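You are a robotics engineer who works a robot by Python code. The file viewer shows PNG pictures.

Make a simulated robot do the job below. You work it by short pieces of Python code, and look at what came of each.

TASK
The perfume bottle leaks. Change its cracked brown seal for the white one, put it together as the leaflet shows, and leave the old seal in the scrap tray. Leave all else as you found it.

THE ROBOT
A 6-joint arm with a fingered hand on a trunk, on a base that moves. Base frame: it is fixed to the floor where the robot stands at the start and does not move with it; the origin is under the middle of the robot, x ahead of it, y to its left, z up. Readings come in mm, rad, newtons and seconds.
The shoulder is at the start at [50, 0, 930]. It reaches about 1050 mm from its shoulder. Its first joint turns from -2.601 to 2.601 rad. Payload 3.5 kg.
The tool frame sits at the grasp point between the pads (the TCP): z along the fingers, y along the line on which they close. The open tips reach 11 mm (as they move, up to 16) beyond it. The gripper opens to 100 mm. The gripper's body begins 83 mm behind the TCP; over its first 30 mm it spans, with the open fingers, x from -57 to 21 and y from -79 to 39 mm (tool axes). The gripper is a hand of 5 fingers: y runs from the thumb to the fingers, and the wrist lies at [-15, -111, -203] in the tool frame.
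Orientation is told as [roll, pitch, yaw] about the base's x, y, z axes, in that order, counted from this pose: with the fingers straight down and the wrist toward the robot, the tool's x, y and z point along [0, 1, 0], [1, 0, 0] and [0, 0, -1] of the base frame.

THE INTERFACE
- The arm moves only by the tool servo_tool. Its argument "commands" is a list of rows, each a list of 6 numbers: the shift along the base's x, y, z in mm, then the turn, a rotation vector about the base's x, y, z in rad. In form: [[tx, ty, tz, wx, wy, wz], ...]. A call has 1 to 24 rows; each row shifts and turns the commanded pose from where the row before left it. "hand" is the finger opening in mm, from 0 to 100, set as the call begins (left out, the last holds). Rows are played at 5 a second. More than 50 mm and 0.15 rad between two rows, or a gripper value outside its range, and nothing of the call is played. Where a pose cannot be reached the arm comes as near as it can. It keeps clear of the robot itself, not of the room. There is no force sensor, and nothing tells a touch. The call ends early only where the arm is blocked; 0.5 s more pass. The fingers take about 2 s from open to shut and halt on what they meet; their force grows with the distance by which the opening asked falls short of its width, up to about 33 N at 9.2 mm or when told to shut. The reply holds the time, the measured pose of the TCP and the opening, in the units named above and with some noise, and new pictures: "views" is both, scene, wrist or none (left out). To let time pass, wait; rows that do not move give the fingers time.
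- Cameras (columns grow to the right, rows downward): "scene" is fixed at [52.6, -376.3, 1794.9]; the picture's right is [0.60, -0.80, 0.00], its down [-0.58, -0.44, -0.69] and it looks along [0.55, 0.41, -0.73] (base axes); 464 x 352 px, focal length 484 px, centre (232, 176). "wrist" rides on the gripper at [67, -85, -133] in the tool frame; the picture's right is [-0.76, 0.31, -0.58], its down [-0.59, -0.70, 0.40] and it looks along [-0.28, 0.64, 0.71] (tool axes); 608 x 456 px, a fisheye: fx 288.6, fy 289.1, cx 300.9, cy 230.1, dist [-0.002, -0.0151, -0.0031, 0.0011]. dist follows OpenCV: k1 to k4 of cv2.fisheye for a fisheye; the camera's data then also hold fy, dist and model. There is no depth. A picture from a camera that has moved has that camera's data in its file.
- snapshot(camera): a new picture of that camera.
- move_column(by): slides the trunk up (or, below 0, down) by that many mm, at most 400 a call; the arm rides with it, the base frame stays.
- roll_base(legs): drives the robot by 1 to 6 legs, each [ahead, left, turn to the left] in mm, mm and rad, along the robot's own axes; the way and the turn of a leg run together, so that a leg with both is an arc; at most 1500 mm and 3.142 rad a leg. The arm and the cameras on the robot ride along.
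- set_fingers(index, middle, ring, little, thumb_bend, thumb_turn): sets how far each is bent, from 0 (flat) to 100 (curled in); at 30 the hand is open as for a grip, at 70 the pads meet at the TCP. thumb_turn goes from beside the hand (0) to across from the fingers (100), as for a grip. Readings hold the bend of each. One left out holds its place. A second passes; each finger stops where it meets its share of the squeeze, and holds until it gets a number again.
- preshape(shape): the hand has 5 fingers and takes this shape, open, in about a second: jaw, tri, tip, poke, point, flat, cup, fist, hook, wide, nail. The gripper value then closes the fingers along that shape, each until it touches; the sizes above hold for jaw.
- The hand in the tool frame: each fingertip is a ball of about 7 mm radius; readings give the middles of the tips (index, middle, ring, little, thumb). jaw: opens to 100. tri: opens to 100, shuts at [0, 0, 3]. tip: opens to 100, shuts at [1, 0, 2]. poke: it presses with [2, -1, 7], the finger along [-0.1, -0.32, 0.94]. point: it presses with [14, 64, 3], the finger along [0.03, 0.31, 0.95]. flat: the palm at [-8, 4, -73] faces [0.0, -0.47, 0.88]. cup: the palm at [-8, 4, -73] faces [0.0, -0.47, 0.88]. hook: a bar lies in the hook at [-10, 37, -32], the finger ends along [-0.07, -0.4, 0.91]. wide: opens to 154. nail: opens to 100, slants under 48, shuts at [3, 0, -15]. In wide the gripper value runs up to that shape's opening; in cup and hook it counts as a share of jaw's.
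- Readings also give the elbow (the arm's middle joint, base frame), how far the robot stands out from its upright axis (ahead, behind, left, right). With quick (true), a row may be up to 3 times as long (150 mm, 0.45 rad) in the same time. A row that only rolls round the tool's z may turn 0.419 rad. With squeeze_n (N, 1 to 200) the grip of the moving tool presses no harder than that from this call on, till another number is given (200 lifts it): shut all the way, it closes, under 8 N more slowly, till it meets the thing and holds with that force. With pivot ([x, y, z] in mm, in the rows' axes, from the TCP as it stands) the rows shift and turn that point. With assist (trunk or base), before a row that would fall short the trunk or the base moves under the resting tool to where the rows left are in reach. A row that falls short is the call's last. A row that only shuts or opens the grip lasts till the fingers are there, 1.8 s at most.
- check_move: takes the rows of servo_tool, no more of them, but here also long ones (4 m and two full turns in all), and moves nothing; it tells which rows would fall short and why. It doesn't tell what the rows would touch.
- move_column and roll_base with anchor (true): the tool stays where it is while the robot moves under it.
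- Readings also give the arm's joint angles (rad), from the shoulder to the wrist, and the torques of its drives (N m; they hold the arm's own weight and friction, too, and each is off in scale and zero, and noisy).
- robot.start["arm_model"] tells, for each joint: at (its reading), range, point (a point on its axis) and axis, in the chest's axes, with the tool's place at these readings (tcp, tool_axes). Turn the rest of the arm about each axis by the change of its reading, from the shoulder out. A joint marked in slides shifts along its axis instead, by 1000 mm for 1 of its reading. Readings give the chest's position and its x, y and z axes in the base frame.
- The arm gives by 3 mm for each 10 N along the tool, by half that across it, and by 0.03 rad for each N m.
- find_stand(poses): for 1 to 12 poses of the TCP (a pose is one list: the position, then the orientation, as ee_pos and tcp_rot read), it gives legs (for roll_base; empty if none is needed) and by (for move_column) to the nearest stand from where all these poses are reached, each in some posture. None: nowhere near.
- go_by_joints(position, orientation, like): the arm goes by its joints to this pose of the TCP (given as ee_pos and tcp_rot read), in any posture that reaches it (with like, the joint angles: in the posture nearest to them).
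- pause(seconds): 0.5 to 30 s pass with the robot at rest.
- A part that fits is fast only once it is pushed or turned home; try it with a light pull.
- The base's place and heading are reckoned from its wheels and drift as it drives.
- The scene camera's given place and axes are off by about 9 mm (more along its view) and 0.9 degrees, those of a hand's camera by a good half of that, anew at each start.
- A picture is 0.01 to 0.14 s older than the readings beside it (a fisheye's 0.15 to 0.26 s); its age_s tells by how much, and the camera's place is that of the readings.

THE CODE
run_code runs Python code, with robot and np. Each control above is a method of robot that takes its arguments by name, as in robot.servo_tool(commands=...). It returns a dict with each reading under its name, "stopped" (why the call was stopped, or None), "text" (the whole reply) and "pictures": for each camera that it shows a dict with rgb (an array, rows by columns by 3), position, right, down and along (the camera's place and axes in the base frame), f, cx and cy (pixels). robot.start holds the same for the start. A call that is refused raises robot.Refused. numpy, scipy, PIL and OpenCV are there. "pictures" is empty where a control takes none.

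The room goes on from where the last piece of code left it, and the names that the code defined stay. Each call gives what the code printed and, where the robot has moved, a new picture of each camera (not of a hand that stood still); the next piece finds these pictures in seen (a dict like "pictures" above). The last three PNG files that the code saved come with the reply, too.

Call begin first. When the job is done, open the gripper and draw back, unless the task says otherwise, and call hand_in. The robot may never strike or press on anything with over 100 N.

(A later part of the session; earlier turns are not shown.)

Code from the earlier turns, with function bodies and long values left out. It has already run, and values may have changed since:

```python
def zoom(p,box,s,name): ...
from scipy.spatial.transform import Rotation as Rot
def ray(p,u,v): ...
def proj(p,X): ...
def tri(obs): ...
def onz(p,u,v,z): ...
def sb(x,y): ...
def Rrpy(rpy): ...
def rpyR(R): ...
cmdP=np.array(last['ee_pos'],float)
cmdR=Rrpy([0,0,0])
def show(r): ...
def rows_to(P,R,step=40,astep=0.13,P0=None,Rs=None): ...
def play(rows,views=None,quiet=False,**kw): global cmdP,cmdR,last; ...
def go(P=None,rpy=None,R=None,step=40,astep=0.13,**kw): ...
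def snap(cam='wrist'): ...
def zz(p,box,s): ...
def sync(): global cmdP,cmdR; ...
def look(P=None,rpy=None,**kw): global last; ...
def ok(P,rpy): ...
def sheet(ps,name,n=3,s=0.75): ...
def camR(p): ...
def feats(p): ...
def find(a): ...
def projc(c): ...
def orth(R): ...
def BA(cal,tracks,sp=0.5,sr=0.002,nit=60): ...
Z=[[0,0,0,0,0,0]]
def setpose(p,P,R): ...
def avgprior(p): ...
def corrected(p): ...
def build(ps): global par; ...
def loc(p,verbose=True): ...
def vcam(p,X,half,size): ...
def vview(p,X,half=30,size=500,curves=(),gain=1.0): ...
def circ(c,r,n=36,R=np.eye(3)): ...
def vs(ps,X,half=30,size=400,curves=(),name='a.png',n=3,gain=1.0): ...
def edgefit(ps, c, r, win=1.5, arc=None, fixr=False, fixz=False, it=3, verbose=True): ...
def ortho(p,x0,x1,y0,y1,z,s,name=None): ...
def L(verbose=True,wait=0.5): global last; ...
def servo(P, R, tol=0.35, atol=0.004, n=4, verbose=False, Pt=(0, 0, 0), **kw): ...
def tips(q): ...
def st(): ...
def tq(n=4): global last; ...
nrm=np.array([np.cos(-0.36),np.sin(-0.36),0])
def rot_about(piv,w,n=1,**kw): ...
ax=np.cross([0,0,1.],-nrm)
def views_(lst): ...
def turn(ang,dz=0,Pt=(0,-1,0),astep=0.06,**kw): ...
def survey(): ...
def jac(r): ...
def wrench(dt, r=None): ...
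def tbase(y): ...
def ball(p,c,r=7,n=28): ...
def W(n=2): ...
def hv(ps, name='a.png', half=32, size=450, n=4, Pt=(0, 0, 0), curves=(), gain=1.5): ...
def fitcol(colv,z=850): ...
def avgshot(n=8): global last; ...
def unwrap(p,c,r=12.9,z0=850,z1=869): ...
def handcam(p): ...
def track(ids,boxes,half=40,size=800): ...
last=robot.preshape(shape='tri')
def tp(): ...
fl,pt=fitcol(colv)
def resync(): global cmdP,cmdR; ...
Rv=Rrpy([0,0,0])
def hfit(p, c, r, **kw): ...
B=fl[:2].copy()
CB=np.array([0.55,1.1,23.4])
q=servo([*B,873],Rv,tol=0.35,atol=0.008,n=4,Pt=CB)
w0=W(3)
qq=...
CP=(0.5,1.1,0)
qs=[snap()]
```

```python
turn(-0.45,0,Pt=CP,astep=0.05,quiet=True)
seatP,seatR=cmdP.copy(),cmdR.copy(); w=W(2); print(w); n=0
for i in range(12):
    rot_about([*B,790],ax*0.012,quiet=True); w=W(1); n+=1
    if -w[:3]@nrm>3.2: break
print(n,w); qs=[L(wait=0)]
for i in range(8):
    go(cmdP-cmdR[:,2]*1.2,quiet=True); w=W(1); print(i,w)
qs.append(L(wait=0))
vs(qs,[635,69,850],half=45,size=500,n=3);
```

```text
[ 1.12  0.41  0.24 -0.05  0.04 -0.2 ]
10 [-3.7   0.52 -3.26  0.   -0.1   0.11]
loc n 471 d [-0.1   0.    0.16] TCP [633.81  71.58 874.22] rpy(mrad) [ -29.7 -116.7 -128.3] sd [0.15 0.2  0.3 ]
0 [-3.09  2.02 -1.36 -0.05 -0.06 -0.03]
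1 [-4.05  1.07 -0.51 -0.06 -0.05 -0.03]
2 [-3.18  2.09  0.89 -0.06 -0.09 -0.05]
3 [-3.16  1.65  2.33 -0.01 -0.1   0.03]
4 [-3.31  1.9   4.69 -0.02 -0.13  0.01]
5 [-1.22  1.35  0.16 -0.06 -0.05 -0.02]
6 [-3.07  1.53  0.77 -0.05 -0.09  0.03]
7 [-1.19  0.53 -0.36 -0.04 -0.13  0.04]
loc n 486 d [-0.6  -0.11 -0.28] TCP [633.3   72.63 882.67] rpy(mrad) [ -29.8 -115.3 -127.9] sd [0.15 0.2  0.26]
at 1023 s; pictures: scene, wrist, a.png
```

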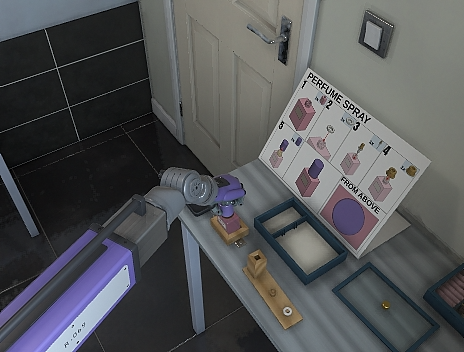

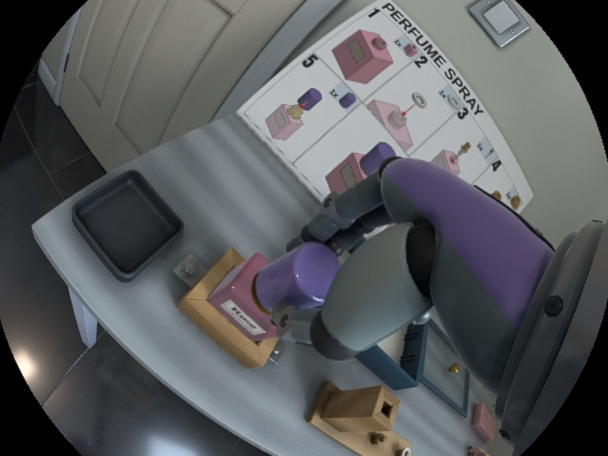

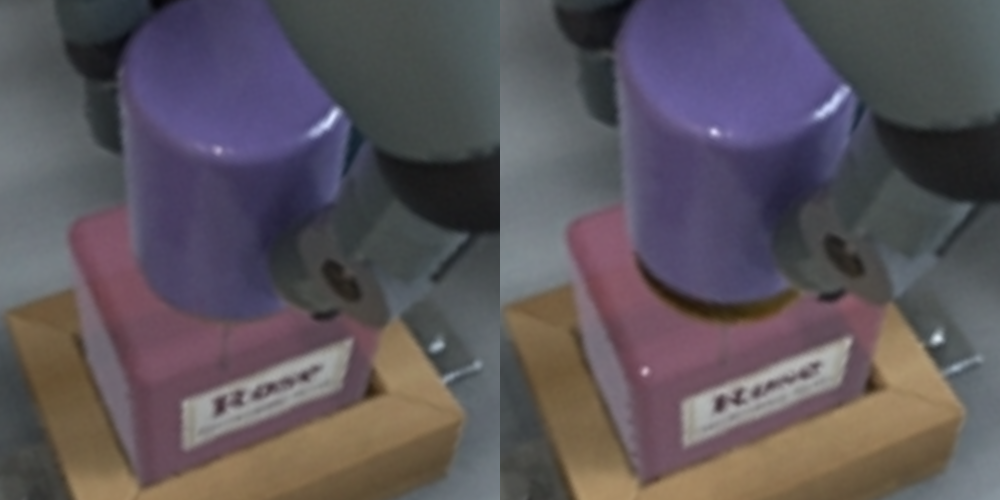

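```python
rot_about([*B,790],-ax*0.12,n=10,quiet=True); q=L(); print(W(2), q['P']+q['R']@CB)
go(cmdP+[0,0,-7],step=1.5,quiet=True)
for i in range(8):
    w=W(1)
    if w[2]<-8: break
    go(cmdP+[0,0,-1.5],quiet=True)
print('pressed',w); go(cmdP+[0,0,3.5],quiet=True); print(W(3)); q=L(wait=0)
qs=[q]
for i in range(14):
    turn(0.05,0,Pt=CP,astep=0.05,quiet=True); w=W(4); qs.append(snap()); print(i,round(last['tcp_rot'][2],2),w)
    if np.hypot(*w[:2])>3.5 or abs(last['fingertips'][4][0])>4: break
hv(qs[::3],n=5,size=360,half=45,Pt=(0,0,10));
```

```text
loc n 473 d [ 0.59 -0.4  -1.48] TCP [642.75  68.95 882.43] rpy(mrad) [  -2.9   -0.6 -134.8] sd [0.12 0.13 0.19]
[ 0.1   0.14 -0.55  0.    0.06  0.04] [643.92  69.28 859.03]
pressed [-0.5   0.61 -9.26 -0.01  0.01  0.02]
[-0.12  0.88 -3.98 -0.04  0.02 -0.03]
loc n 459 d [ 0.36 -0.9  -0.29] TCP [642.84  69.08 873.01] rpy(mrad) [  -2.2    0.3 -133.6] sd [0.11 0.13 0.22]
0 -0.09 [ 0.88 -0.86 -2.33  0.02 -0.    0.02]
1 -0.04 [ 0.31  0.12 -1.58 -0.    0.01  0.  ]
2 0.02 [ 0.09  0.75 -3.14 -0.03 -0.    0.03]
3 0.06 [ 0.27 -0.09 -0.84 -0.02  0.03 -0.01]
4 0.11 [ 0.71 -0.37 -2.46 -0.02  0.03  0.02]
5 0.16 [ 0.34 -0.06 -3.    0.01  0.02  0.08]
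6 0.21 [-0.08 -0.53 -3.04  0.01  0.01  0.06]
7 0.26 [ 0.26  0.03 -0.48 -0.   -0.02  0.03]
8 0.31 [ 0.42 -0.5  -1.74 -0.02  0.01  0.04]
9 0.37 [-0.22  0.25 -1.37 -0.02  0.02  0.01]
10 0.41 [-0.27  0.04 -2.68 -0.03  0.02  0.  ]
11 0.46 [-0.48  0.16 -2.92 -0.02  0.01  0.03]
12 0.51 [-0.42 -0.14 -1.2  -0.    0.03  0.04]
13 0.56 [ 0.17 -0.04 -0.95 -0.01  0.01  0.02]
at 1073 s; pictures: scene, wrist, a.png
```

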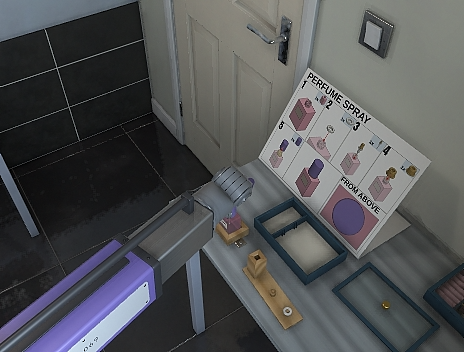

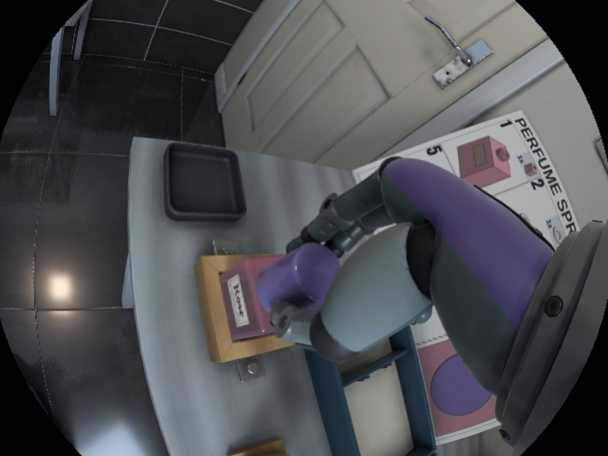

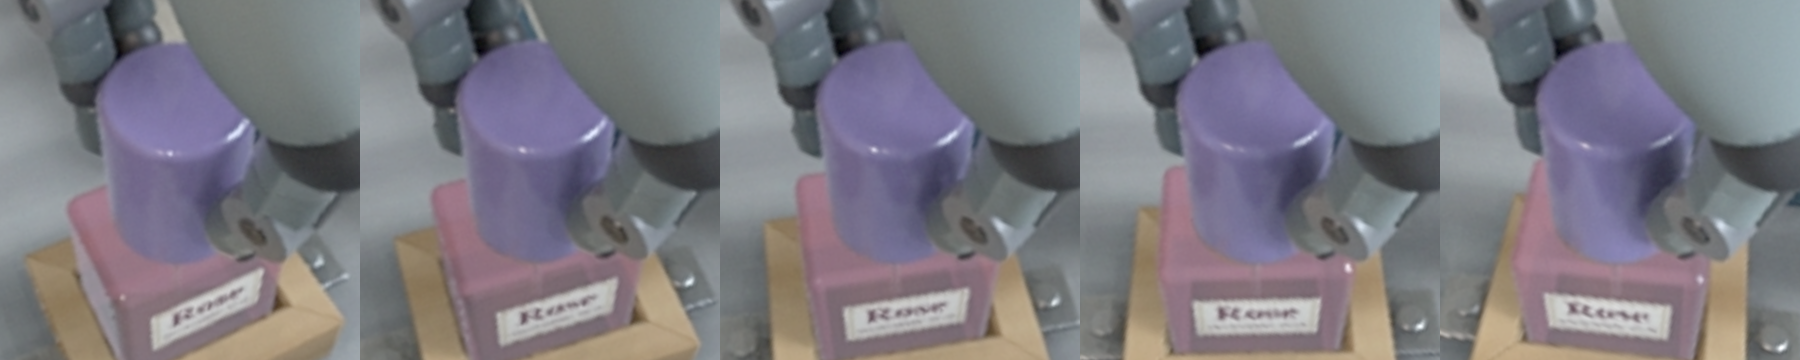

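```python
for i in range(20):
    turn(-0.05,0,Pt=CP,astep=0.05,quiet=True); w=W(3); print(i,round(last['tcp_rot'][2],2),w)
    if np.hypot(*w[:2])>3.5 or abs(last['fingertips'][4][0])>4 or w[5]<-0.17: break
print(W(6))
```

```text
0 0.52 [ 0.38  0.31 -1.04 -0.01  0.01 -0.01]
1 0.46 [ 0.44 -0.8  -2.78 -0.01  0.02 -0.02]
2 0.41 [-0.22 -0.03 -1.15 -0.05  0.02 -0.04]
3 0.36 [ 0.29  0.1  -0.36 -0.01  0.    0.  ]
4 0.32 [ 0.66  0.24 -0.74 -0.02  0.02  0.03]
5 0.27 [ 0.39 -0.13 -0.57  0.03  0.01  0.05]
6 0.21 [ 0.55  0.81 -0.48 -0.02  0.01  0.  ]
7 0.16 [ 0.08  0.11 -0.85 -0.01  0.    0.02]
8 0.12 [-0.16  0.51 -0.21 -0.02 -0.01  0.05]
9 0.06 [ 0.17  0.12 -0.03 -0.03  0.    0.01]
10 0.01 [ 0.55  0.15 -0.74 -0.01  0.02 -0.01]
11 -0.03 [ 0.72  0.58 -0.18 -0.01  0.02  0.01]
12 -0.08 [ 0.48  0.32 -0.23 -0.02  0.01  0.01]
13 -0.14 [ 0.28  0.31 -0.28 -0.02  0.03 -0.01]
14 -0.19 [ 0.15 -0.02 -0.44  0.01  0.04  0.01]
15 -0.23 [ 0.15  0.5  -0.37 -0.03  0.02 -0.06]
16 -0.28 [ 0.4   0.74 -0.53 -0.03  0.02 -0.  ]
17 -0.33 [ 0.43  0.38 -0.58 -0.01  0.01 -0.  ]
18 -0.38 [ 0.44  0.44 -0.45  0.    0.02  0.  ]
19 -0.44 [ 0.21  0.48 -0.26 -0.03  0.03 -0.01]
[ 0.29  0.11 -0.34 -0.03  0.04 -0.04]
at 1118 s; pictures: scene, wrist
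```

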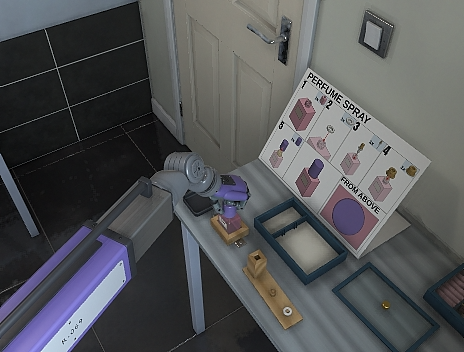

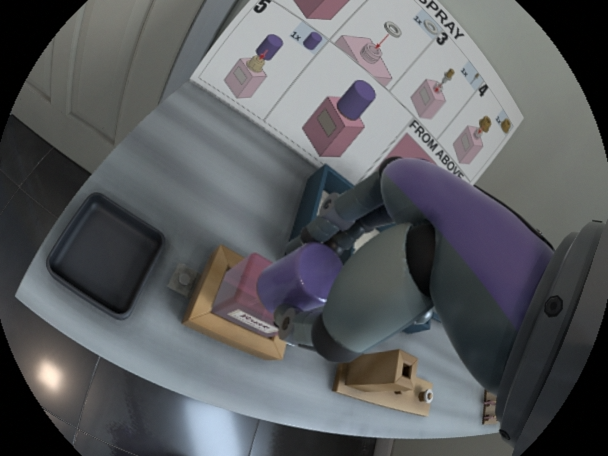

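```python
turn(0.1,0,Pt=CP,astep=0.05,quiet=True); n=0
for i in range(12):
    rot_about([*B,790],ax*0.012,quiet=True); w=W(1); n+=1
    if -w[:3]@nrm>3.2: break
print(n,w); qs=[L(wait=0)]
for i in range(8):
    go(cmdP-cmdR[:,2]*1.2,quiet=True); w=W(1); print(i,w[:3])
qs.append(L(wait=0))
rot_about([*B,790],-ax*0.012*n,n=10,quiet=True); go(cmdP+[0,0,5],step=1.5,quiet=True); qs.append(L()); print(W(2))
vs(qs,[640,69,850],half=45,size=450,n=3);
```

```text
12 [-5.19  1.76 -4.18 -0.04 -0.12 -0.06]
loc n 460 d [-0.06  0.7  -0.16] TCP [632.89  73.06 873.48] rpy(mrad) [  -7.3 -143.8 -332.4] sd [0.16 0.17 0.25]
0 [-5.19  1.13 -3.79]
1 [-4.9   1.06 -1.45]
2 [-5.25  0.78  0.58]
3 [-5.19  1.    2.25]
4 [-5.77  1.14  2.99]
5 [-6.55  2.44  2.89]
6 [-6.33  2.88  2.28]
7 [-6.87  2.77  2.48]
loc n 507 d [ 0.22 -0.2  -0.16] TCP [630.84  73.61 879.47] rpy(mrad) [  -9.  -142.1 -332.6] sd [0.14 0.16 0.26]
loc n 504 d [-0.56  0.23 -0.07] TCP [642.49  68.97 886.68] rpy(mrad) [  -0.4   -1.6 -333.1] sd [0.15 0.14 0.21]
[ 0.7   0.03 -0.88 -0.07  0.05 -0.04]
at 1144 s; pictures: scene, wrist, a.png
```

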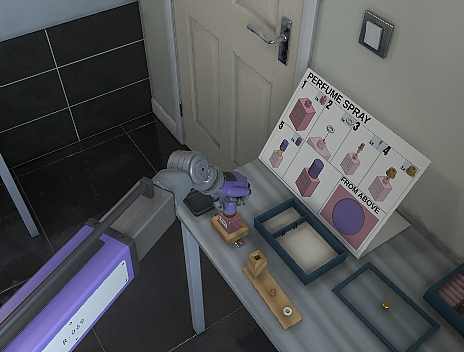

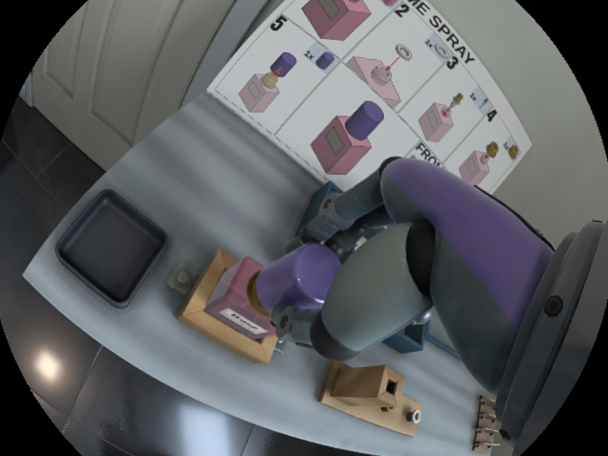

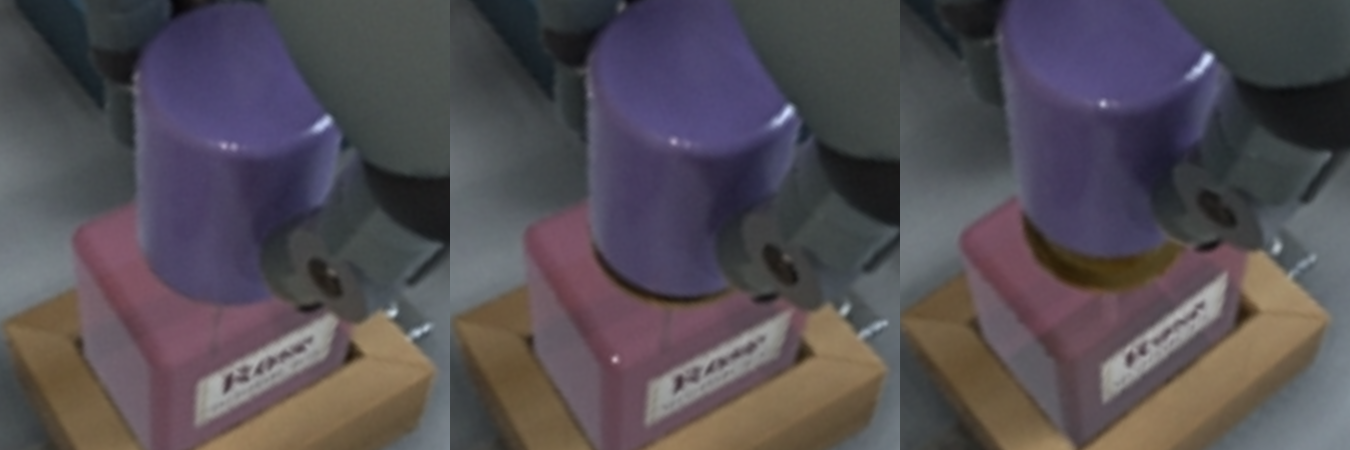

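```python
def lower_until(dz=1.0,thr=1.0,nmax=10,verbose=True):
    t0=tq(4)
    for i in range(nmax):
        go(cmdP+[0,0,-dz],quiet=True); w=wrench(tq(3)-t0)
        if verbose: print(i,last['ee_pos'][2],w[:3])
        if w[2]<-thr: return True
    return False
go(cmdP+[0,0,25],step=3,quiet=True); go(cmdP+[0,0,30],step=8,quiet=True)
go([782,123,940],R=Rv,step=25,quiet=True); go([782,123,815],step=20,quiet=True); resync(); go([782,123,806],R=Rv,step=3,quiet=True)
print(lower_until(1.2,1.8))
go(cmdP+[0,0,0.8],quiet=True); play(Z*2,hand=40,quiet=True); play(Z,hand=56,quiet=True)
go(cmdP+[0,0,60],step=10,quiet=True); go([740,110,930],quiet=True,hand=80); resync()
colv=survey(); fl,pt=fitcol(colv); print('pump top - flange',pt[2]-fl[2])
```

```text
0 804.8 [ 0.28  0.02 -0.08]
1 802.0 [ 0.16 -0.02  0.19]
2 801.5 [0.24 0.16 0.07]
3 802.7 [-0.13  0.39 -2.1 ]
True
loc n 558 d [ 0.19  0.62 -0.78] TCP [602.21  40.98 913.87] rpy(mrad) [   5.7   -1.1 -502.7] sd [0.13 0.13 0.25]
loc n 552 d [-0.76 -0.6  -0.43] TCP [630.41  10.41 909.95] rpy(mrad) [-0.7 -2.8  1. ] sd [0.09 0.12 0.19]
loc n 472 d [ 0.13 -0.34 -0.54] TCP [660.97  50.71 915.81] rpy(mrad) [-0.1 -1.8  0.6] sd [0.1  0.12 0.19]
loc n 310 d [ 0.43 -1.14 -0.76] TCP [681.45  20.15 913.25] rpy(mrad) [ -2.4  -7.5 598.5] sd [0.1  0.14 0.19]
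circle [644.09  69.32 850.72  16.9 ] n 132 mad 0.163
circle [643.86  69.26 883.86   6.3 ] n 132 mad 0.169
pump top - flange 33.13644258437489
at 1176 s; pictures: scene, wrist
```

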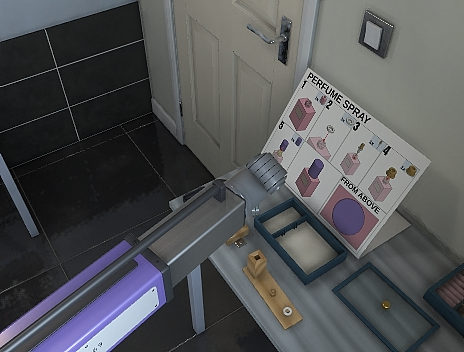

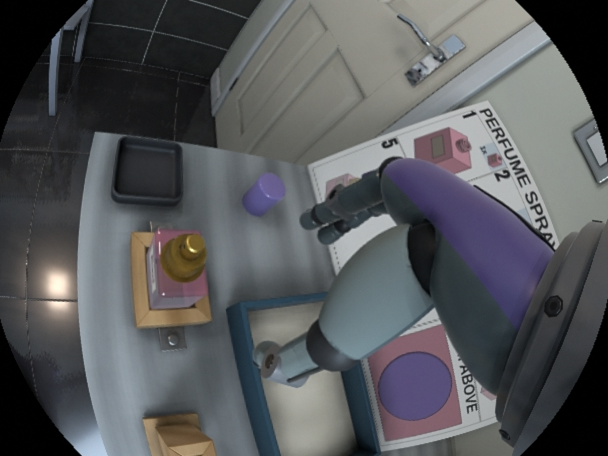

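```python
last=robot.preshape(shape='tip'); play(Z,hand=44,quiet=True)
B=fl[:2].copy(); R1=Rrpy([0,0,-0.62]); CP=(0.3,0,0)
go([*B,912],R=R1,quiet=True); go([*B,866],step=8,quiet=True)
q=servo([*B,863.5],R1,tol=0.4,atol=0.008,n=3,Pt=CP)
play(Z,hand=32,quiet=True,squeeze_n=6); play(Z*3,hand=0,squeeze_n=6,quiet=True); st(); print(W(3))
for i in range(3):
    turn(0.05,0,Pt=CP,astep=0.025,quiet=True); print(W(3),tp())
play(Z,hand=28,quiet=True); play(Z,hand=40,quiet=True); qa=L()
fl=edgefit([qa],[*B,850],16.9,arc=(0,100),win=2.5,fixr=True,fixz=True); B=fl[:2].copy()
R1=Rrpy([0,0,-0.57]); q=servo([*B,863.5],R1,tol=0.3,atol=0.008,n=4,Pt=CP)
play(Z,hand=30,quiet=True,squeeze_n=8); play(Z*3,hand=0,squeeze_n=8,quiet=True); q1=L(); st(); print(W(3))
for qq in (q,q1): print(hfit(qq,[0,0,qq['P'][2]-850],16.9,arc=(0,100),fixr=True,fixz=True,win=2.5))
hv([qa,q,q1],n=3,size=450,half=40);
```

```text
servo it 3 err [-0.11  0.22 -0.51] ang mrad [-0.57  1.18  1.82] TCP [644.03  68.85 864.01]
  gap 24.1 tips [[-0.7, 17.9, 4.0], [-8.5, -15.9, -43.1], [0.6, -19.9, 3.1]] tq [0.38, 17.03, -0.51, -3.13, -0.64, 0.52, 0.02]
[ 0.09  0.32  0.96 -0.   -0.01 -0.01]
[-0.36  0.18 -0.18 -0.03  0.02 -0.03] [[-0.7, 17.9, 4.0], [-7.8, -15.2, -48.8], [-0.4, -18.6, 3.0]]
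[-0.2   0.6   0.4  -0.06  0.02  0.  ] [[-0.7, 17.9, 4.0], [-7.8, -15.2, -48.8], [-0.4, -18.2, 2.9]]
[0.05 0.22 0.19 0.   0.01 0.04] [[-0.7, 17.9, 4.0], [-7.8, -15.2, -48.8], [-0.4, -18.2, 2.9]]
loc n 496 d [-0.29  1.06 -0.03] TCP [643.3   69.46 863.26] rpy(mrad) [  -1.9   -4.6 -467.3] sd [0.13 0.13 0.21]
circle [643.36  69.45 850.    16.9 ] n 33 mad 0.166
servo it 4 err [ 0.   -0.81  0.88] ang mrad [-0.6   4.59 -0.57] TCP [643.2   70.   862.62]
loc n 412 d [ 0.82  0.45 -0.71] TCP [643.21  69.75 862.55] rpy(mrad) [   3.2   -3.8 -568.9] sd [0.15 0.12 0.22]
  gap 21.3 tips [[1.4, 17.2, 4.6], [-8.0, -15.5, -45.7], [0.2, -20.1, 3.4]] tq [0.26, 16.96, -0.39, -3.75, -0.51, 0.43, -0.02]
[ 0.19 -0.25 -0.32  0.01  0.01  0.01]
[-0.09  0.33 12.62 16.9 ]
[-0.3  -0.08 12.55 16.9 ]
at 1210 s; pictures: scene, wrist, a.png
```

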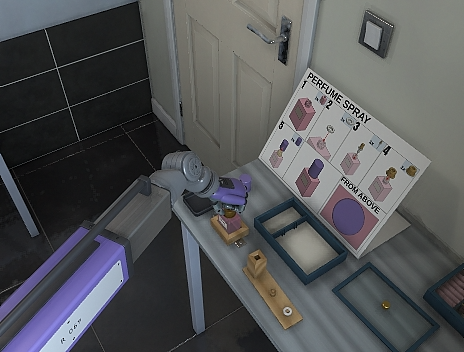

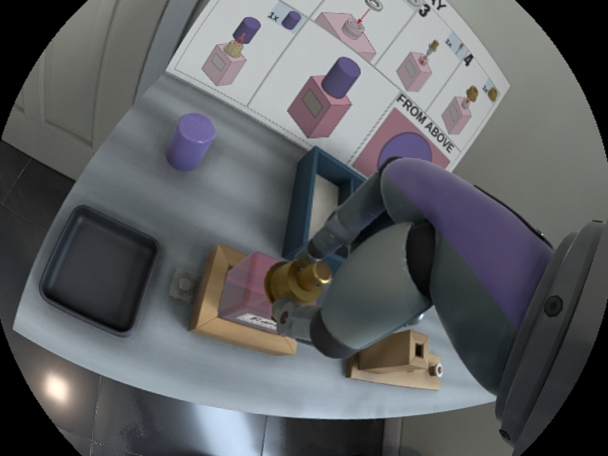

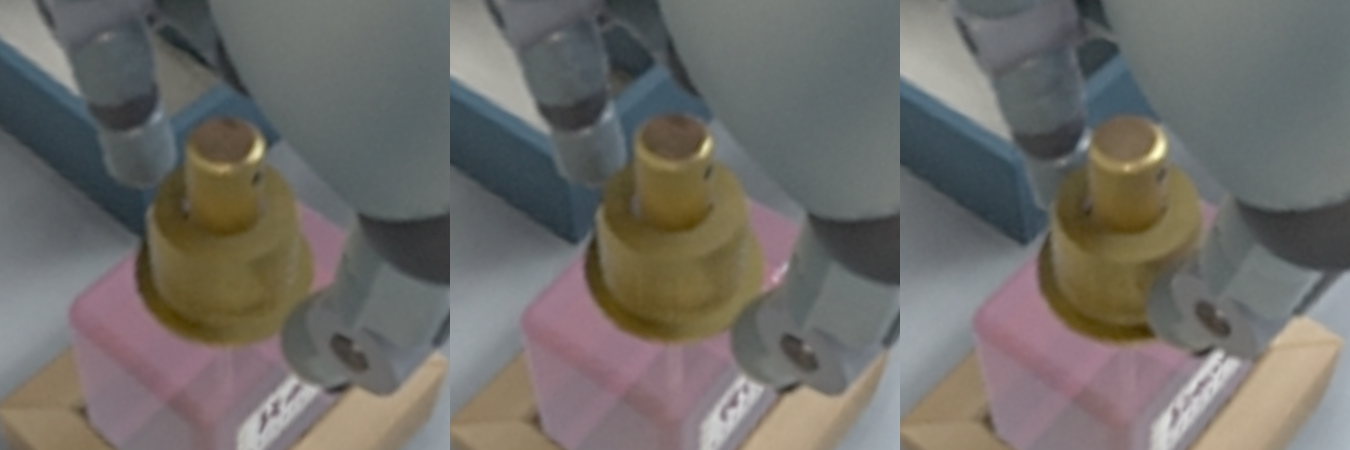

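```python
def centre_on(r,z,target,tol=0.3,n=5,arc=(0,100)):
    # shift the open hand till the circle (radius r, world height z) is at tool x,y = target
    for i in range(n):
        qq=L(verbose=False); c=hfit(qq,[*target,qq['P'][2]-z],r,arc=arc,fixr=True,fixz=True,win=2.5); e=c[:2]-target
        if abs(e[0])<tol and abs(e[1])<2.5*tol: break
        go(cmdP+cmdR[:,:2]@e*0.8,quiet=True)
    print('centred',i,c,qq['P']); return qq
play(Z,hand=28,quiet=True); play(Z,hand=38,quiet=True)
q=centre_on(16.9,850,np.array([0.8,0.]))
play(Z,hand=30,quiet=True,squeeze_n=8); play(Z*3,hand=0,squeeze_n=8,quiet=True); q1=L(verbose=False); print(hfit(q1,[0,0,q1['P'][2]-850],16.9,arc=(0,100),fixr=True,fixz=True,win=2.5),tp())
CP=(0.5,0,0)
turn(0.04,0,Pt=CP,astep=0.02,quiet=True); print(W(3))
play(Z*3,hand=0,squeeze_n=200,quiet=True); w=W(3); print('full',w,last['finger_gap'],tp()); qs=[q1,snap()]; hist=[]
for i in range(14):
    if np.hypot(*w[:2])>4 or abs(last['fingertips'][4][0])>4.5 or abs(last['fingertips'][0][0])>4.5: break
    turn(0.02,0,Pt=CP,astep=0.02,quiet=True); w=W(4); qs.append(snap()); hist.append(w[5]); print(i,w,last['finger_gap'],last['fingertips'][0],last['fingertips'][4])
    if len(hist)>4 and hist[-1]<max(hist)-0.1: break
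hv(qs[::2]+[qs[-1]],n=5,size=330,half=40);
```

```text
centred 2 [ 1.07 -0.45 12.81 16.9 ] [642.54  68.49 862.81]
[ 1.33 -0.08 13.01 16.9 ] [[1.0, 16.6, 3.2], [-8.3, -15.6, -47.8], [0.1, -19.3, 3.6]]
[-0.3   0.33 -0.04 -0.   -0.03  0.03]
full [-0.11  0.44  0.1  -0.01 -0.02  0.01] 21.7 [[1.1, 16.8, 4.0], [-8.0, -14.5, -48.0], [-0.4, -18.1, 2.3]]
0 [-0.26  0.13  1.63 -0.01  0.01 -0.01] 22.1 [1.2, 15.7, 4.6] [1.4, -18.8, 3.1]
1 [-0.13  0.98 -0.19 -0.01 -0.01 -0.  ] 22.4 [1.2, 15.7, 4.6] [1.5, -19.2, 3.3]
2 [-0.27  0.96 -0.26 -0.03  0.01 -0.04] 22.2 [0.8, 15.1, 3.9] [1.5, -19.2, 3.3]
3 [ -9.55 -17.49  -0.7    0.19  -0.07   0.12] 1.9 [4.3, 6.1, 2.4] [0.0, -9.3, 0.5]
at 1233 s; pictures: scene, wrist, a.png
```

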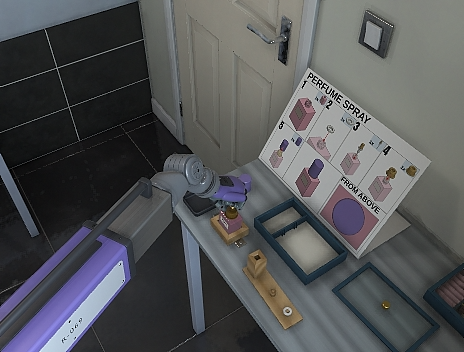

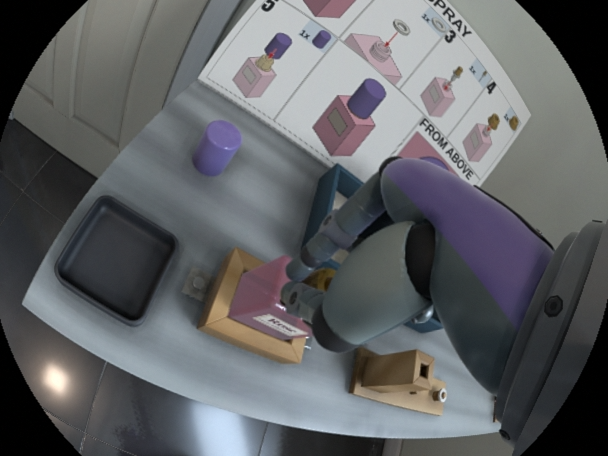

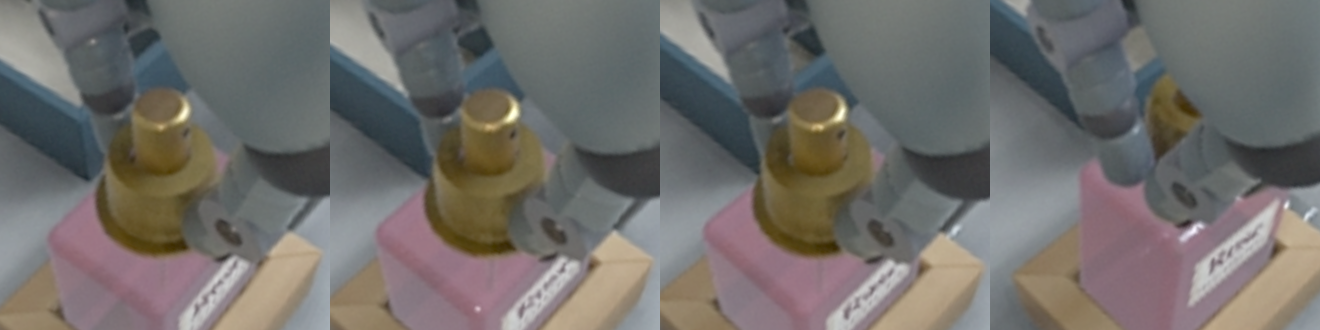

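```python
for i in range(6):
    go(cmdP+cmdR[:,0]*4+[0,0,0.3],step=1,quiet=True); print(i,W(0)[:3])
go(cmdP+cmdR[:,0]*6,step=1.2,quiet=True); print(W()); st()
go(cmdP+[0,0,50],step=10,quiet=True); last=robot.preshape(shape='tri'); play(Z,hand=80,quiet=True); resync()
colv=survey(); fl,pt=fitcol(colv); print('pump top - flange',pt[2]-fl[2])
pk=vs(colv,[643,69,860],half=35,size=400,n=4,curves=[circ(fl[:3],fl[3]),circ(pt[:3],pt[3])]);
```

```text
0 [-10.37 -18.64   0.75]
1 [  2.31 -14.53  -3.63]
2 [ 5.14 -9.83 -2.17]
3 [ 5.08 -6.76  0.71]
4 [ 0.14 -0.52 -0.29]
5 [-0.13  0.03  0.49]
[ 0.01  0.06  0.09 -0.03  0.03 -0.03]
  gap 0.1 tips [[5.6, -8.7, -3.7], [-9.4, -13.2, -46.3], [-5.8, 4.3, -1.7]] tq [0.3, 16.73, -0.13, -2.65, -0.49, 0.51, 0.01]
loc n 522 d [-0.27  0.11  0.16] TCP [600.08  40.25 913.97] rpy(mrad) [   4.6   -1.7 -499. ] sd [0.15 0.17 0.25]
loc n 536 d [-0.    0.34 -0.73] TCP [631.7    9.06 909.53] rpy(mrad) [ 0.1 -2.5 -3.5] sd [0.09 0.14 0.18]
loc n 440 d [ 0.11  0.11 -0.25] TCP [662.37  49.23 918.04] rpy(mrad) [ 0.2 -1.9 -4.1] sd [0.12 0.14 0.19]
loc n 301 d [ 0.09 -0.51 -0.42] TCP [682.32  19.66 913.81] rpy(mrad) [  6.5  -5.9 600.3] sd [0.1  0.13 0.19]
circle [645.65  72.04 843.53  16.9 ] n 104 mad 0.548
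circle [648.01  70.92 875.95   6.3 ] n 121 mad 0.854
pump top - flange 32.419299701699174
at 1255 s; pictures: scene, wrist, a.png
```

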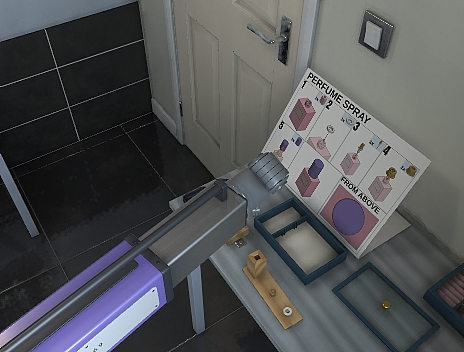

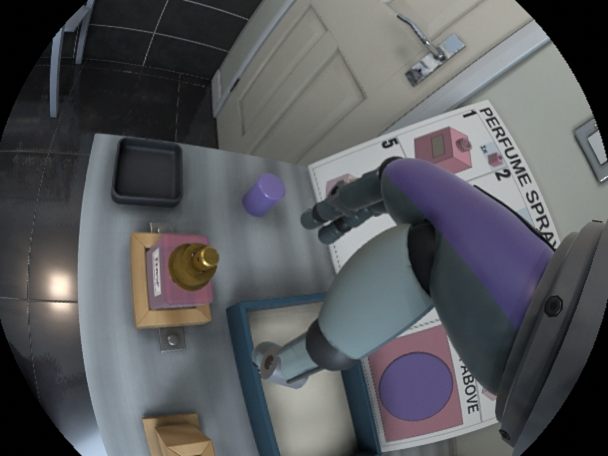

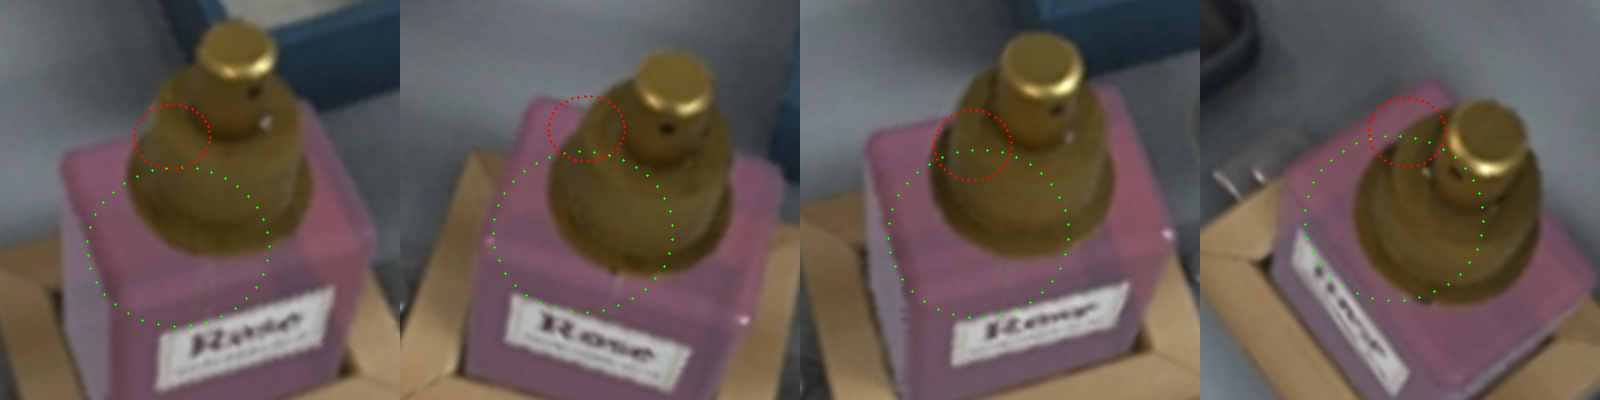

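```python
assert np.hypot(*(fl[:2]-pt[:2]))<1 and np.hypot(*(fl[:2]-[643.6,69]))<2
B=fl[:2].copy(); R1=Rrpy([0,0,-1.0]); CP=(0,0.3,0)
go([*B,912],R=R1,quiet=True,hand=44); go([*B,865],step=8,quiet=True)
q=servo([*B,864],R1,tol=0.5,atol=0.008,n=2,Pt=CP); q=centre_on(16.9,850,np.array([0.,0.3]))
play(Z,hand=28,quiet=True,squeeze_n=8); play(Z*3,hand=0,squeeze_n=8,quiet=True); q1=L(); st(); print(W(4))
qs=[q,q1]
for i in range(10):
    turn(0.06,0.02,Pt=CP,astep=0.03,quiet=True); w=W(5); qs.append(snap()); print(i,w,last['fingertips'][4])
    if np.hypot(*w[:2])>3 or abs(last['fingertips'][4][0])>4: break
hv(qs[1::2],n=6,size=300,half=40);
```

```text
Traceback (most recent call last):
  File "code87", line 2, in <module>
    assert np.hypot(*(fl[:2]-pt[:2]))<1 and np.hypot(*(fl[:2]-[643.6,69]))<2
           ^^^^^^^^^^^^^^^^^^^^^^^^^^^^^^^^^^^^^^^^^^^^^^^^^^^^^^^^^^^^^^^^^
AssertionError
at 1255 s; pictures: none, as the robot has not moved
```

```python
ptop=tri([pk(238,45),pk(674,77),pk(1043,62),pk(1490,131)]); print('pump top',ptop)
flc=tri([pk(221,185),pk(641,196),pk(1023,178),pk(1448,218)]); print('flange',flc)
a=ptop[0]-flc[0]; a/=np.linalg.norm(a); print('axis',a,np.degrees(np.arccos(a[2])),'bottom centre',flc[0]-a*67)
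pk=vs(colv,[645,67,835],half=60,size=450,n=4);
```

```text
pump top (array([648.9 ,  56.92, 888.61]), array([0.38, 0.14, 0.37, 0.76]))
flange (array([646.82,  61.33, 852.95]), array([0.47, 0.24, 0.3 , 0.55]))
axis [ 0.06 -0.12  0.99] 7.784520574018039 bottom centre [642.95  69.53 786.57]
at 1255 s; pictures: a.png
```

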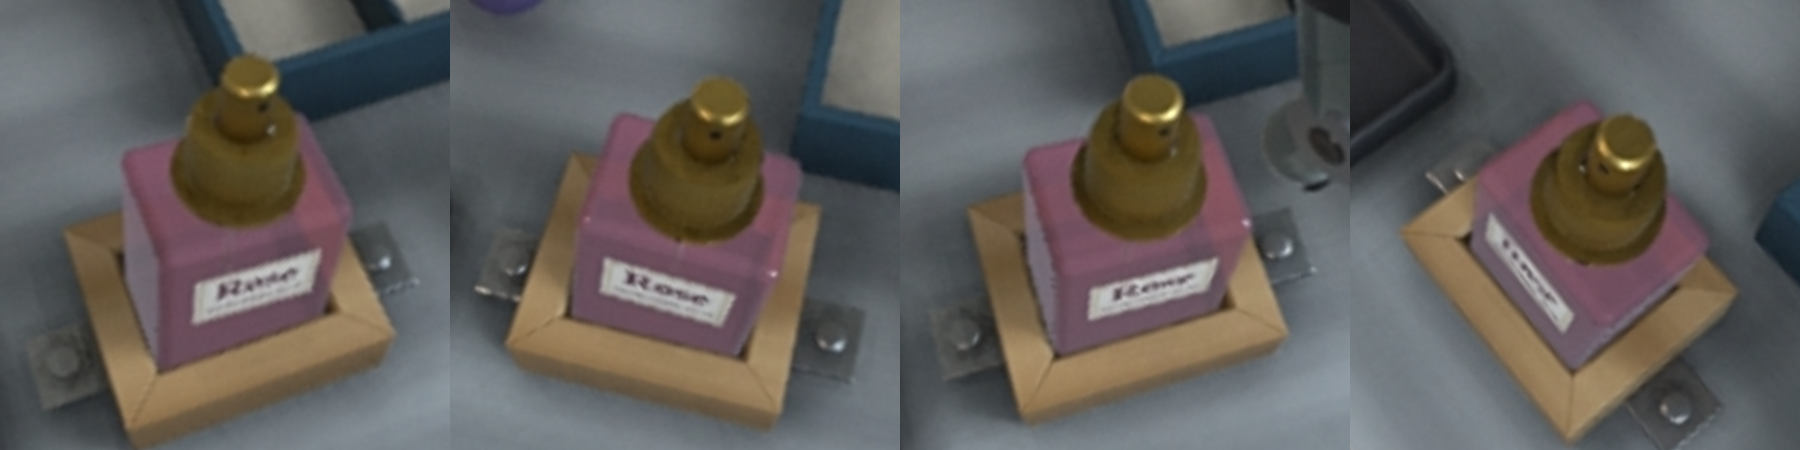

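```python
R1=Rrpy([0,0,-1.1])
go([647.5,60,920],R=R1,quiet=True,hand=48); go([647.5,60,869],step=8,quiet=True)
q=servo([647.5,60,867],R1,tol=0.7,atol=0.01,n=2)
play(Z,hand=30,quiet=True,squeeze_n=8); play(Z*3,hand=0,squeeze_n=8,quiet=True); q1=L(); st(); print(W(2))
for i in range(8):
    go(cmdP+np.array([-3.8,9.3,-1.5])/8,quiet=True); w=W(1); print(i,w)
    if np.linalg.norm(w[:3])>8: break
q2=L()
vs([q,q1,q2],[645,67,845],half=55,size=450,n=4,curves=[circ([643.7,69.3,850],16.9)]);
```

```text
servo it 1 err [-0.54 -0.38  0.99] ang mrad [ 1.84  4.58 -1.66] TCP [648.04  60.38 866.01]
loc n 202 d [0.38 0.75 1.1 ] TCP [647.51  60.59 867.16] rpy(mrad) [    2.9    -0.7 -1097.6] sd [0.29 0.21 0.44]
  gap 24.0 tips [[8.1, 14.3, 4.2], [-9.2, 14.1, 1.5], [0.8, -20.8, 1.9]] tq [1.5, 17.29, -0.31, -1.86, -1.01, 0.15, 0.03]
[ 0.96 -1.56 -0.71  0.02  0.05  0.  ]
0 [ 0.64 -1.38 -1.76  0.04  0.04 -0.01]
1 [ 0.39 -1.42 -1.54  0.04  0.03  0.01]
2 [-0.18 -0.86 -0.87  0.04  0.05 -0.04]
3 [ 0.25 -0.82  0.35  0.06  0.09  0.02]
4 [ 0.37  0.46  0.93  0.04  0.07 -0.01]
5 [ 0.43  1.06  0.77  0.01  0.07 -0.02]
6 [ 0.11  1.71  0.21  0.01  0.02 -0.02]
7 [ 0.32  1.8  -0.13  0.03  0.1  -0.02]
loc n 184 d [ 0.34  0.28 -0.42] TCP [643.42  68.28 864.85] rpy(mrad) [    3.     -4.2 -1099.7] sd [0.28 0.16 0.29]
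at 1275 s; pictures: scene, wrist, a.png
```

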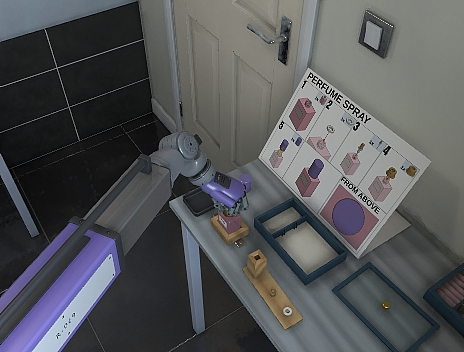

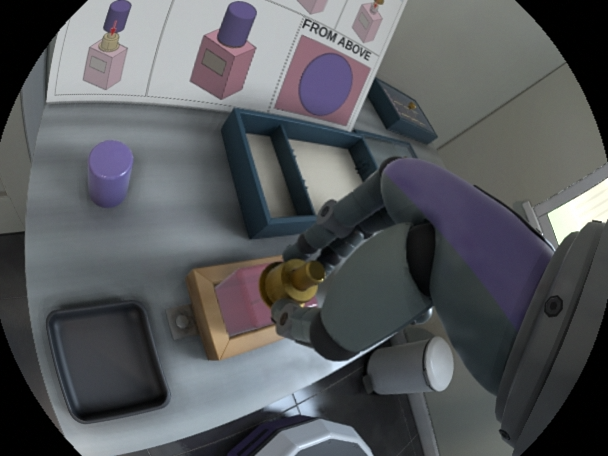

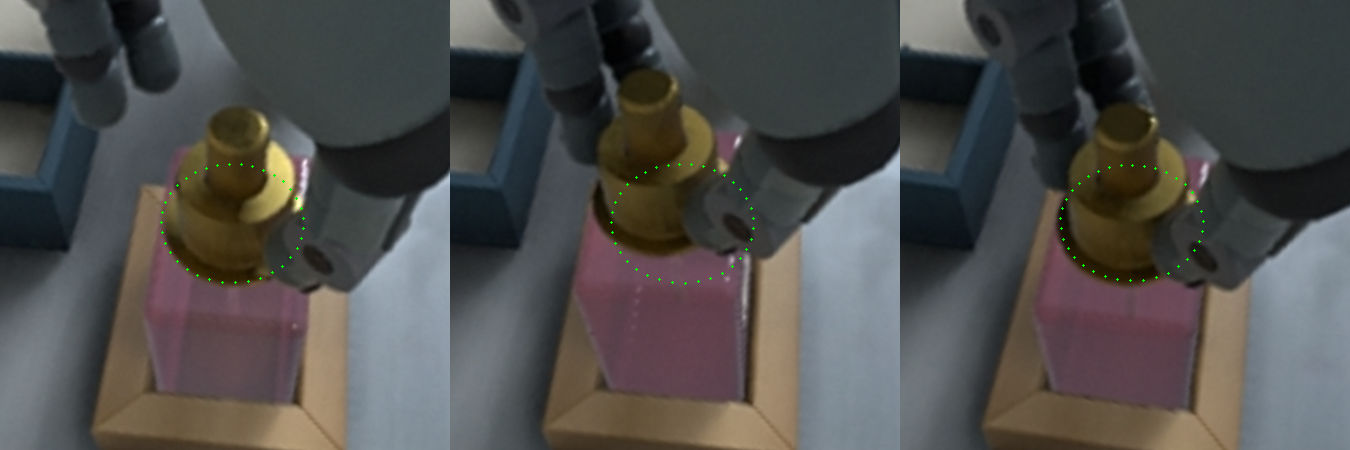

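```python
play(Z,hand=28,quiet=True); play(Z,hand=42,quiet=True); go(cmdP+[0,0,-1],quiet=True); CP=(0,0.3,0)
q=centre_on(16.9,850,np.array([0.,0.3]))
play(Z,hand=28,quiet=True,squeeze_n=8); play(Z*3,hand=0,squeeze_n=8,quiet=True); q1=L(); st(); print(W(4))
qs=[q,q1]
for i in range(10):
    turn(0.06,0.02,Pt=CP,astep=0.03,quiet=True); w=W(5); qs.append(snap()); print(i,w,last['fingertips'][4])
    if np.hypot(*w[:2])>3 or abs(last['fingertips'][4][0])>4: break
hv(qs[1::2],n=6,size=300,half=40);
```

```text
centred 1 [ 0.03 -0.39 13.51 16.9 ] [643.67  70.03 863.51]
loc n 189 d [ 0.8   0.15 -0.04] TCP [643.72  69.91 863.41] rpy(mrad) [    3.2    -2.9 -1100.1] sd [0.44 0.23 0.44]
  gap 20.3 tips [[9.4, 16.5, 3.6], [-9.4, 15.7, 2.8], [0.0, -19.5, 3.3]] tq [0.63, 17.52, -0.29, -3.04, -0.82, 0.04, -0.06]
[-0.21 -0.45  0.94  0.06  0.03  0.01]
0 [ 0.01 -0.18 -0.33  0.01  0.04  0.  ] [0.0, -19.5, 3.3]
1 [-0.84 -0.11 -0.04  0.   -0.    0.06] [-1.3, -19.1, 3.2]
2 [-1.06 -0.1  -0.14  0.01 -0.01  0.08] [-0.6, -18.4, 3.1]
3 [-0.54  0.37 -0.08  0.01 -0.01  0.1 ] [-1.3, -18.0, 1.8]
4 [-0.82  0.04  0.08  0.   -0.03  0.14] [-1.4, -17.8, 2.0]
5 [-1.14  0.92 -0.32  0.01 -0.    0.14] [-0.2, -18.5, 2.0]
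6 [-0.55  1.3   0.16 -0.01 -0.01  0.09] [1.2, -19.1, 2.8]
7 [-0.23  1.55 -0.06 -0.01  0.01  0.17] [1.2, -19.1, 2.8]
8 [-0.1   1.19 -0.63 -0.02  0.01  0.05] [-1.5, -18.3, 3.4]
9 [ 0.26  0.86  0.21 -0.04  0.02 -0.04] [0.4, -19.7, 3.5]
at 1318 s; pictures: scene, wrist, a.png
```

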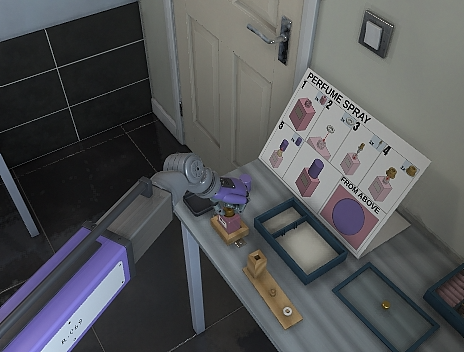

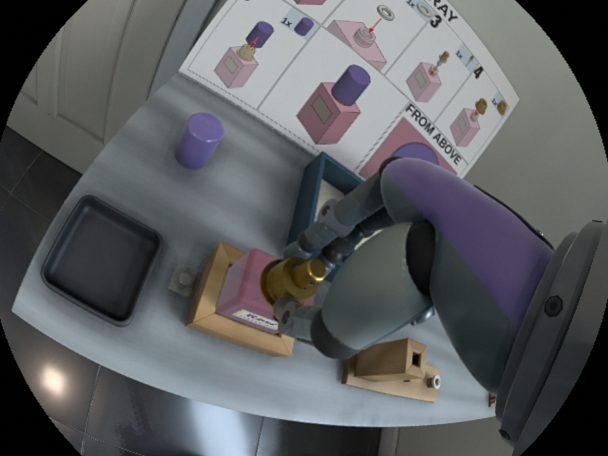

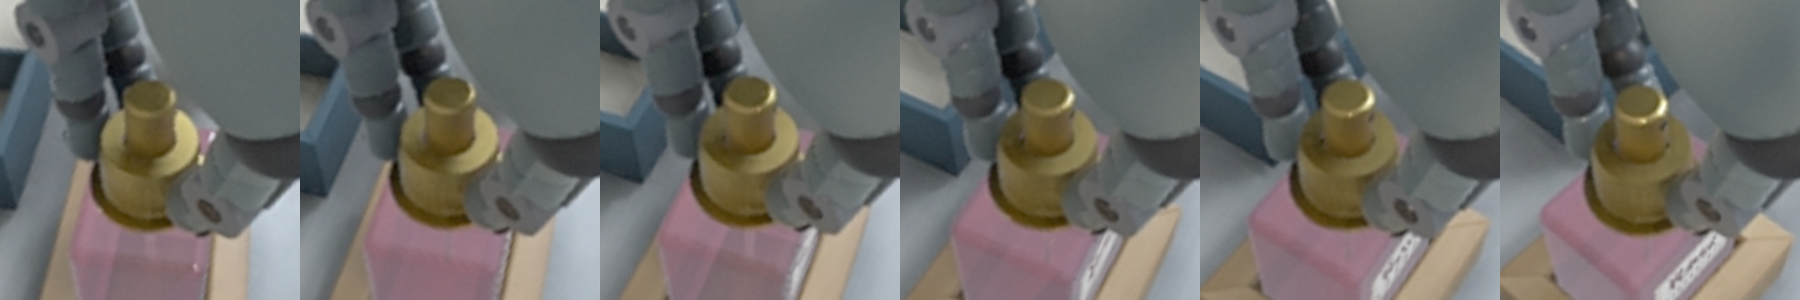

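```python
play(Z,hand=26,quiet=True); play(Z,hand=46,quiet=True); go(cmdP+[0,0,70],step=10,quiet=True)
last=robot.preshape(shape='tip'); play(Z,hand=46,quiet=True); resync()
def Rside(yaw,al=np.radians(55)):
    R=Rrpy([0,0,yaw]); x,y,z=R.T
    return np.array([x*np.cos(al)-z*np.sin(al),y,z*np.cos(al)+x*np.sin(al)]).T
print(Rside(-1.93))
def okR(lst):
    P0,Rs=cmdP.copy(),cmdR.copy(); rows=[]
    for P,R in lst:
        rows.append(list(map(float,np.r_[np.array(P)-P0,Rot.from_matrix(R@Rs.T).as_rotvec()]))); P0,Rs=np.array(P,float),R
    t=robot.check_move(commands=rows)['text']; print(t); return t.startswith('every')
okR([([644,69,950],Rside(-1.2,0.5)),([644,69,950],Rside(-2.2)),([644,69,863],Rside(-2.2)),([644,69,863],Rside(-1.4))])
```

```text
[[ 0.54 -0.35  0.77]
 [-0.2  -0.94 -0.29]
 [ 0.82  0.   -0.57]]
would fall short: row 3 (row 3: joint 6 at its end (1 is at the shoulder); short by 12.0 mm and 0.017 rad; another posture of the arm reaches the last pose; with assist the robot looks for a place from which the rows are in reach)
fingertips at the last pose, as now bent (base frame): [[652.0, 40.0, 861.0], [611.0, 75.0, 875.0], [595.0, 76.0, 868.0], [583.0, 74.0, 864.0], [641.0, 100.0, 861.0]]
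at 1326 s; pictures: scene, wrist
```

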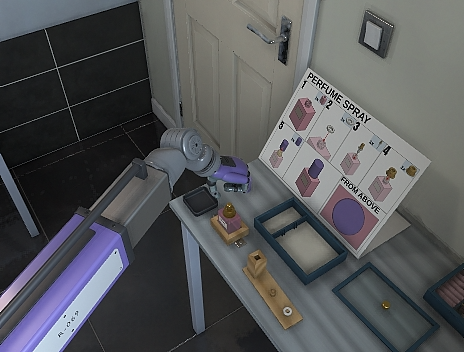

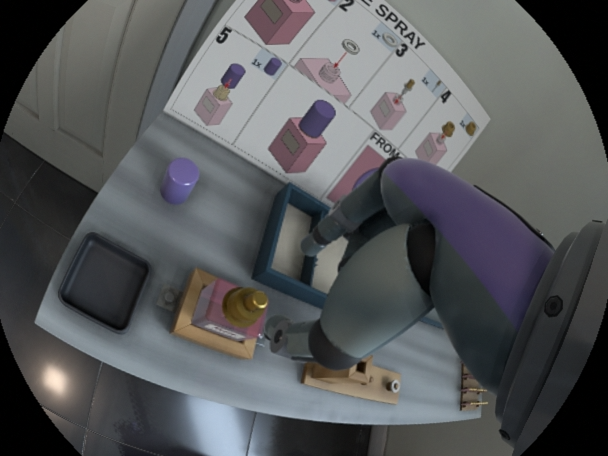

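```python
go([630,69,990],quiet=True)
last=robot.move_column(by=-120,anchor=True); show(last); resync()
if okR([([644,69,950],Rside(-1.2,0.5)),([644,69,950],Rside(-2.25)),([644,69,861],Rside(-2.25)),([644,69,861],Rside(-1.4))]):
    go([644,69,960],R=Rside(-1.2,0.5),quiet=True); go([644,69,930],R=Rside(-2.17)); print(last['joint angles']); q=L()
    vs([q],[644,69,870],half=80,size=600);
```

```text
t 1329.0 pos [630.1, 71.9, 990.8] rot [0.0, 0.003, -0.504] gap 47.5 stop None
every row is in reach
fingertips at the last pose, as now bent (base frame): [[653.0, 39.0, 859.0], [612.0, 75.0, 873.0], [595.0, 76.0, 866.0], [583.0, 74.0, 862.0], [641.0, 99.0, 859.0]]
t 1333.5 pos [643.6, 68.2, 930.9] rot [0.966, -0.007, -2.171] gap 47.5 stop None
[-0.401, 1.609, 0.0, 0.183, -1.103, -1.744, 2.787]
loc n 505 d [ 0.88  0.73 -0.41] TCP [644.6   69.58 930.1 ] rpy(mrad) [  966.1    -6.7 -2170.4] sd [0.24 0.18 0.32]
at 1334 s; pictures: scene, wrist, a.png
```

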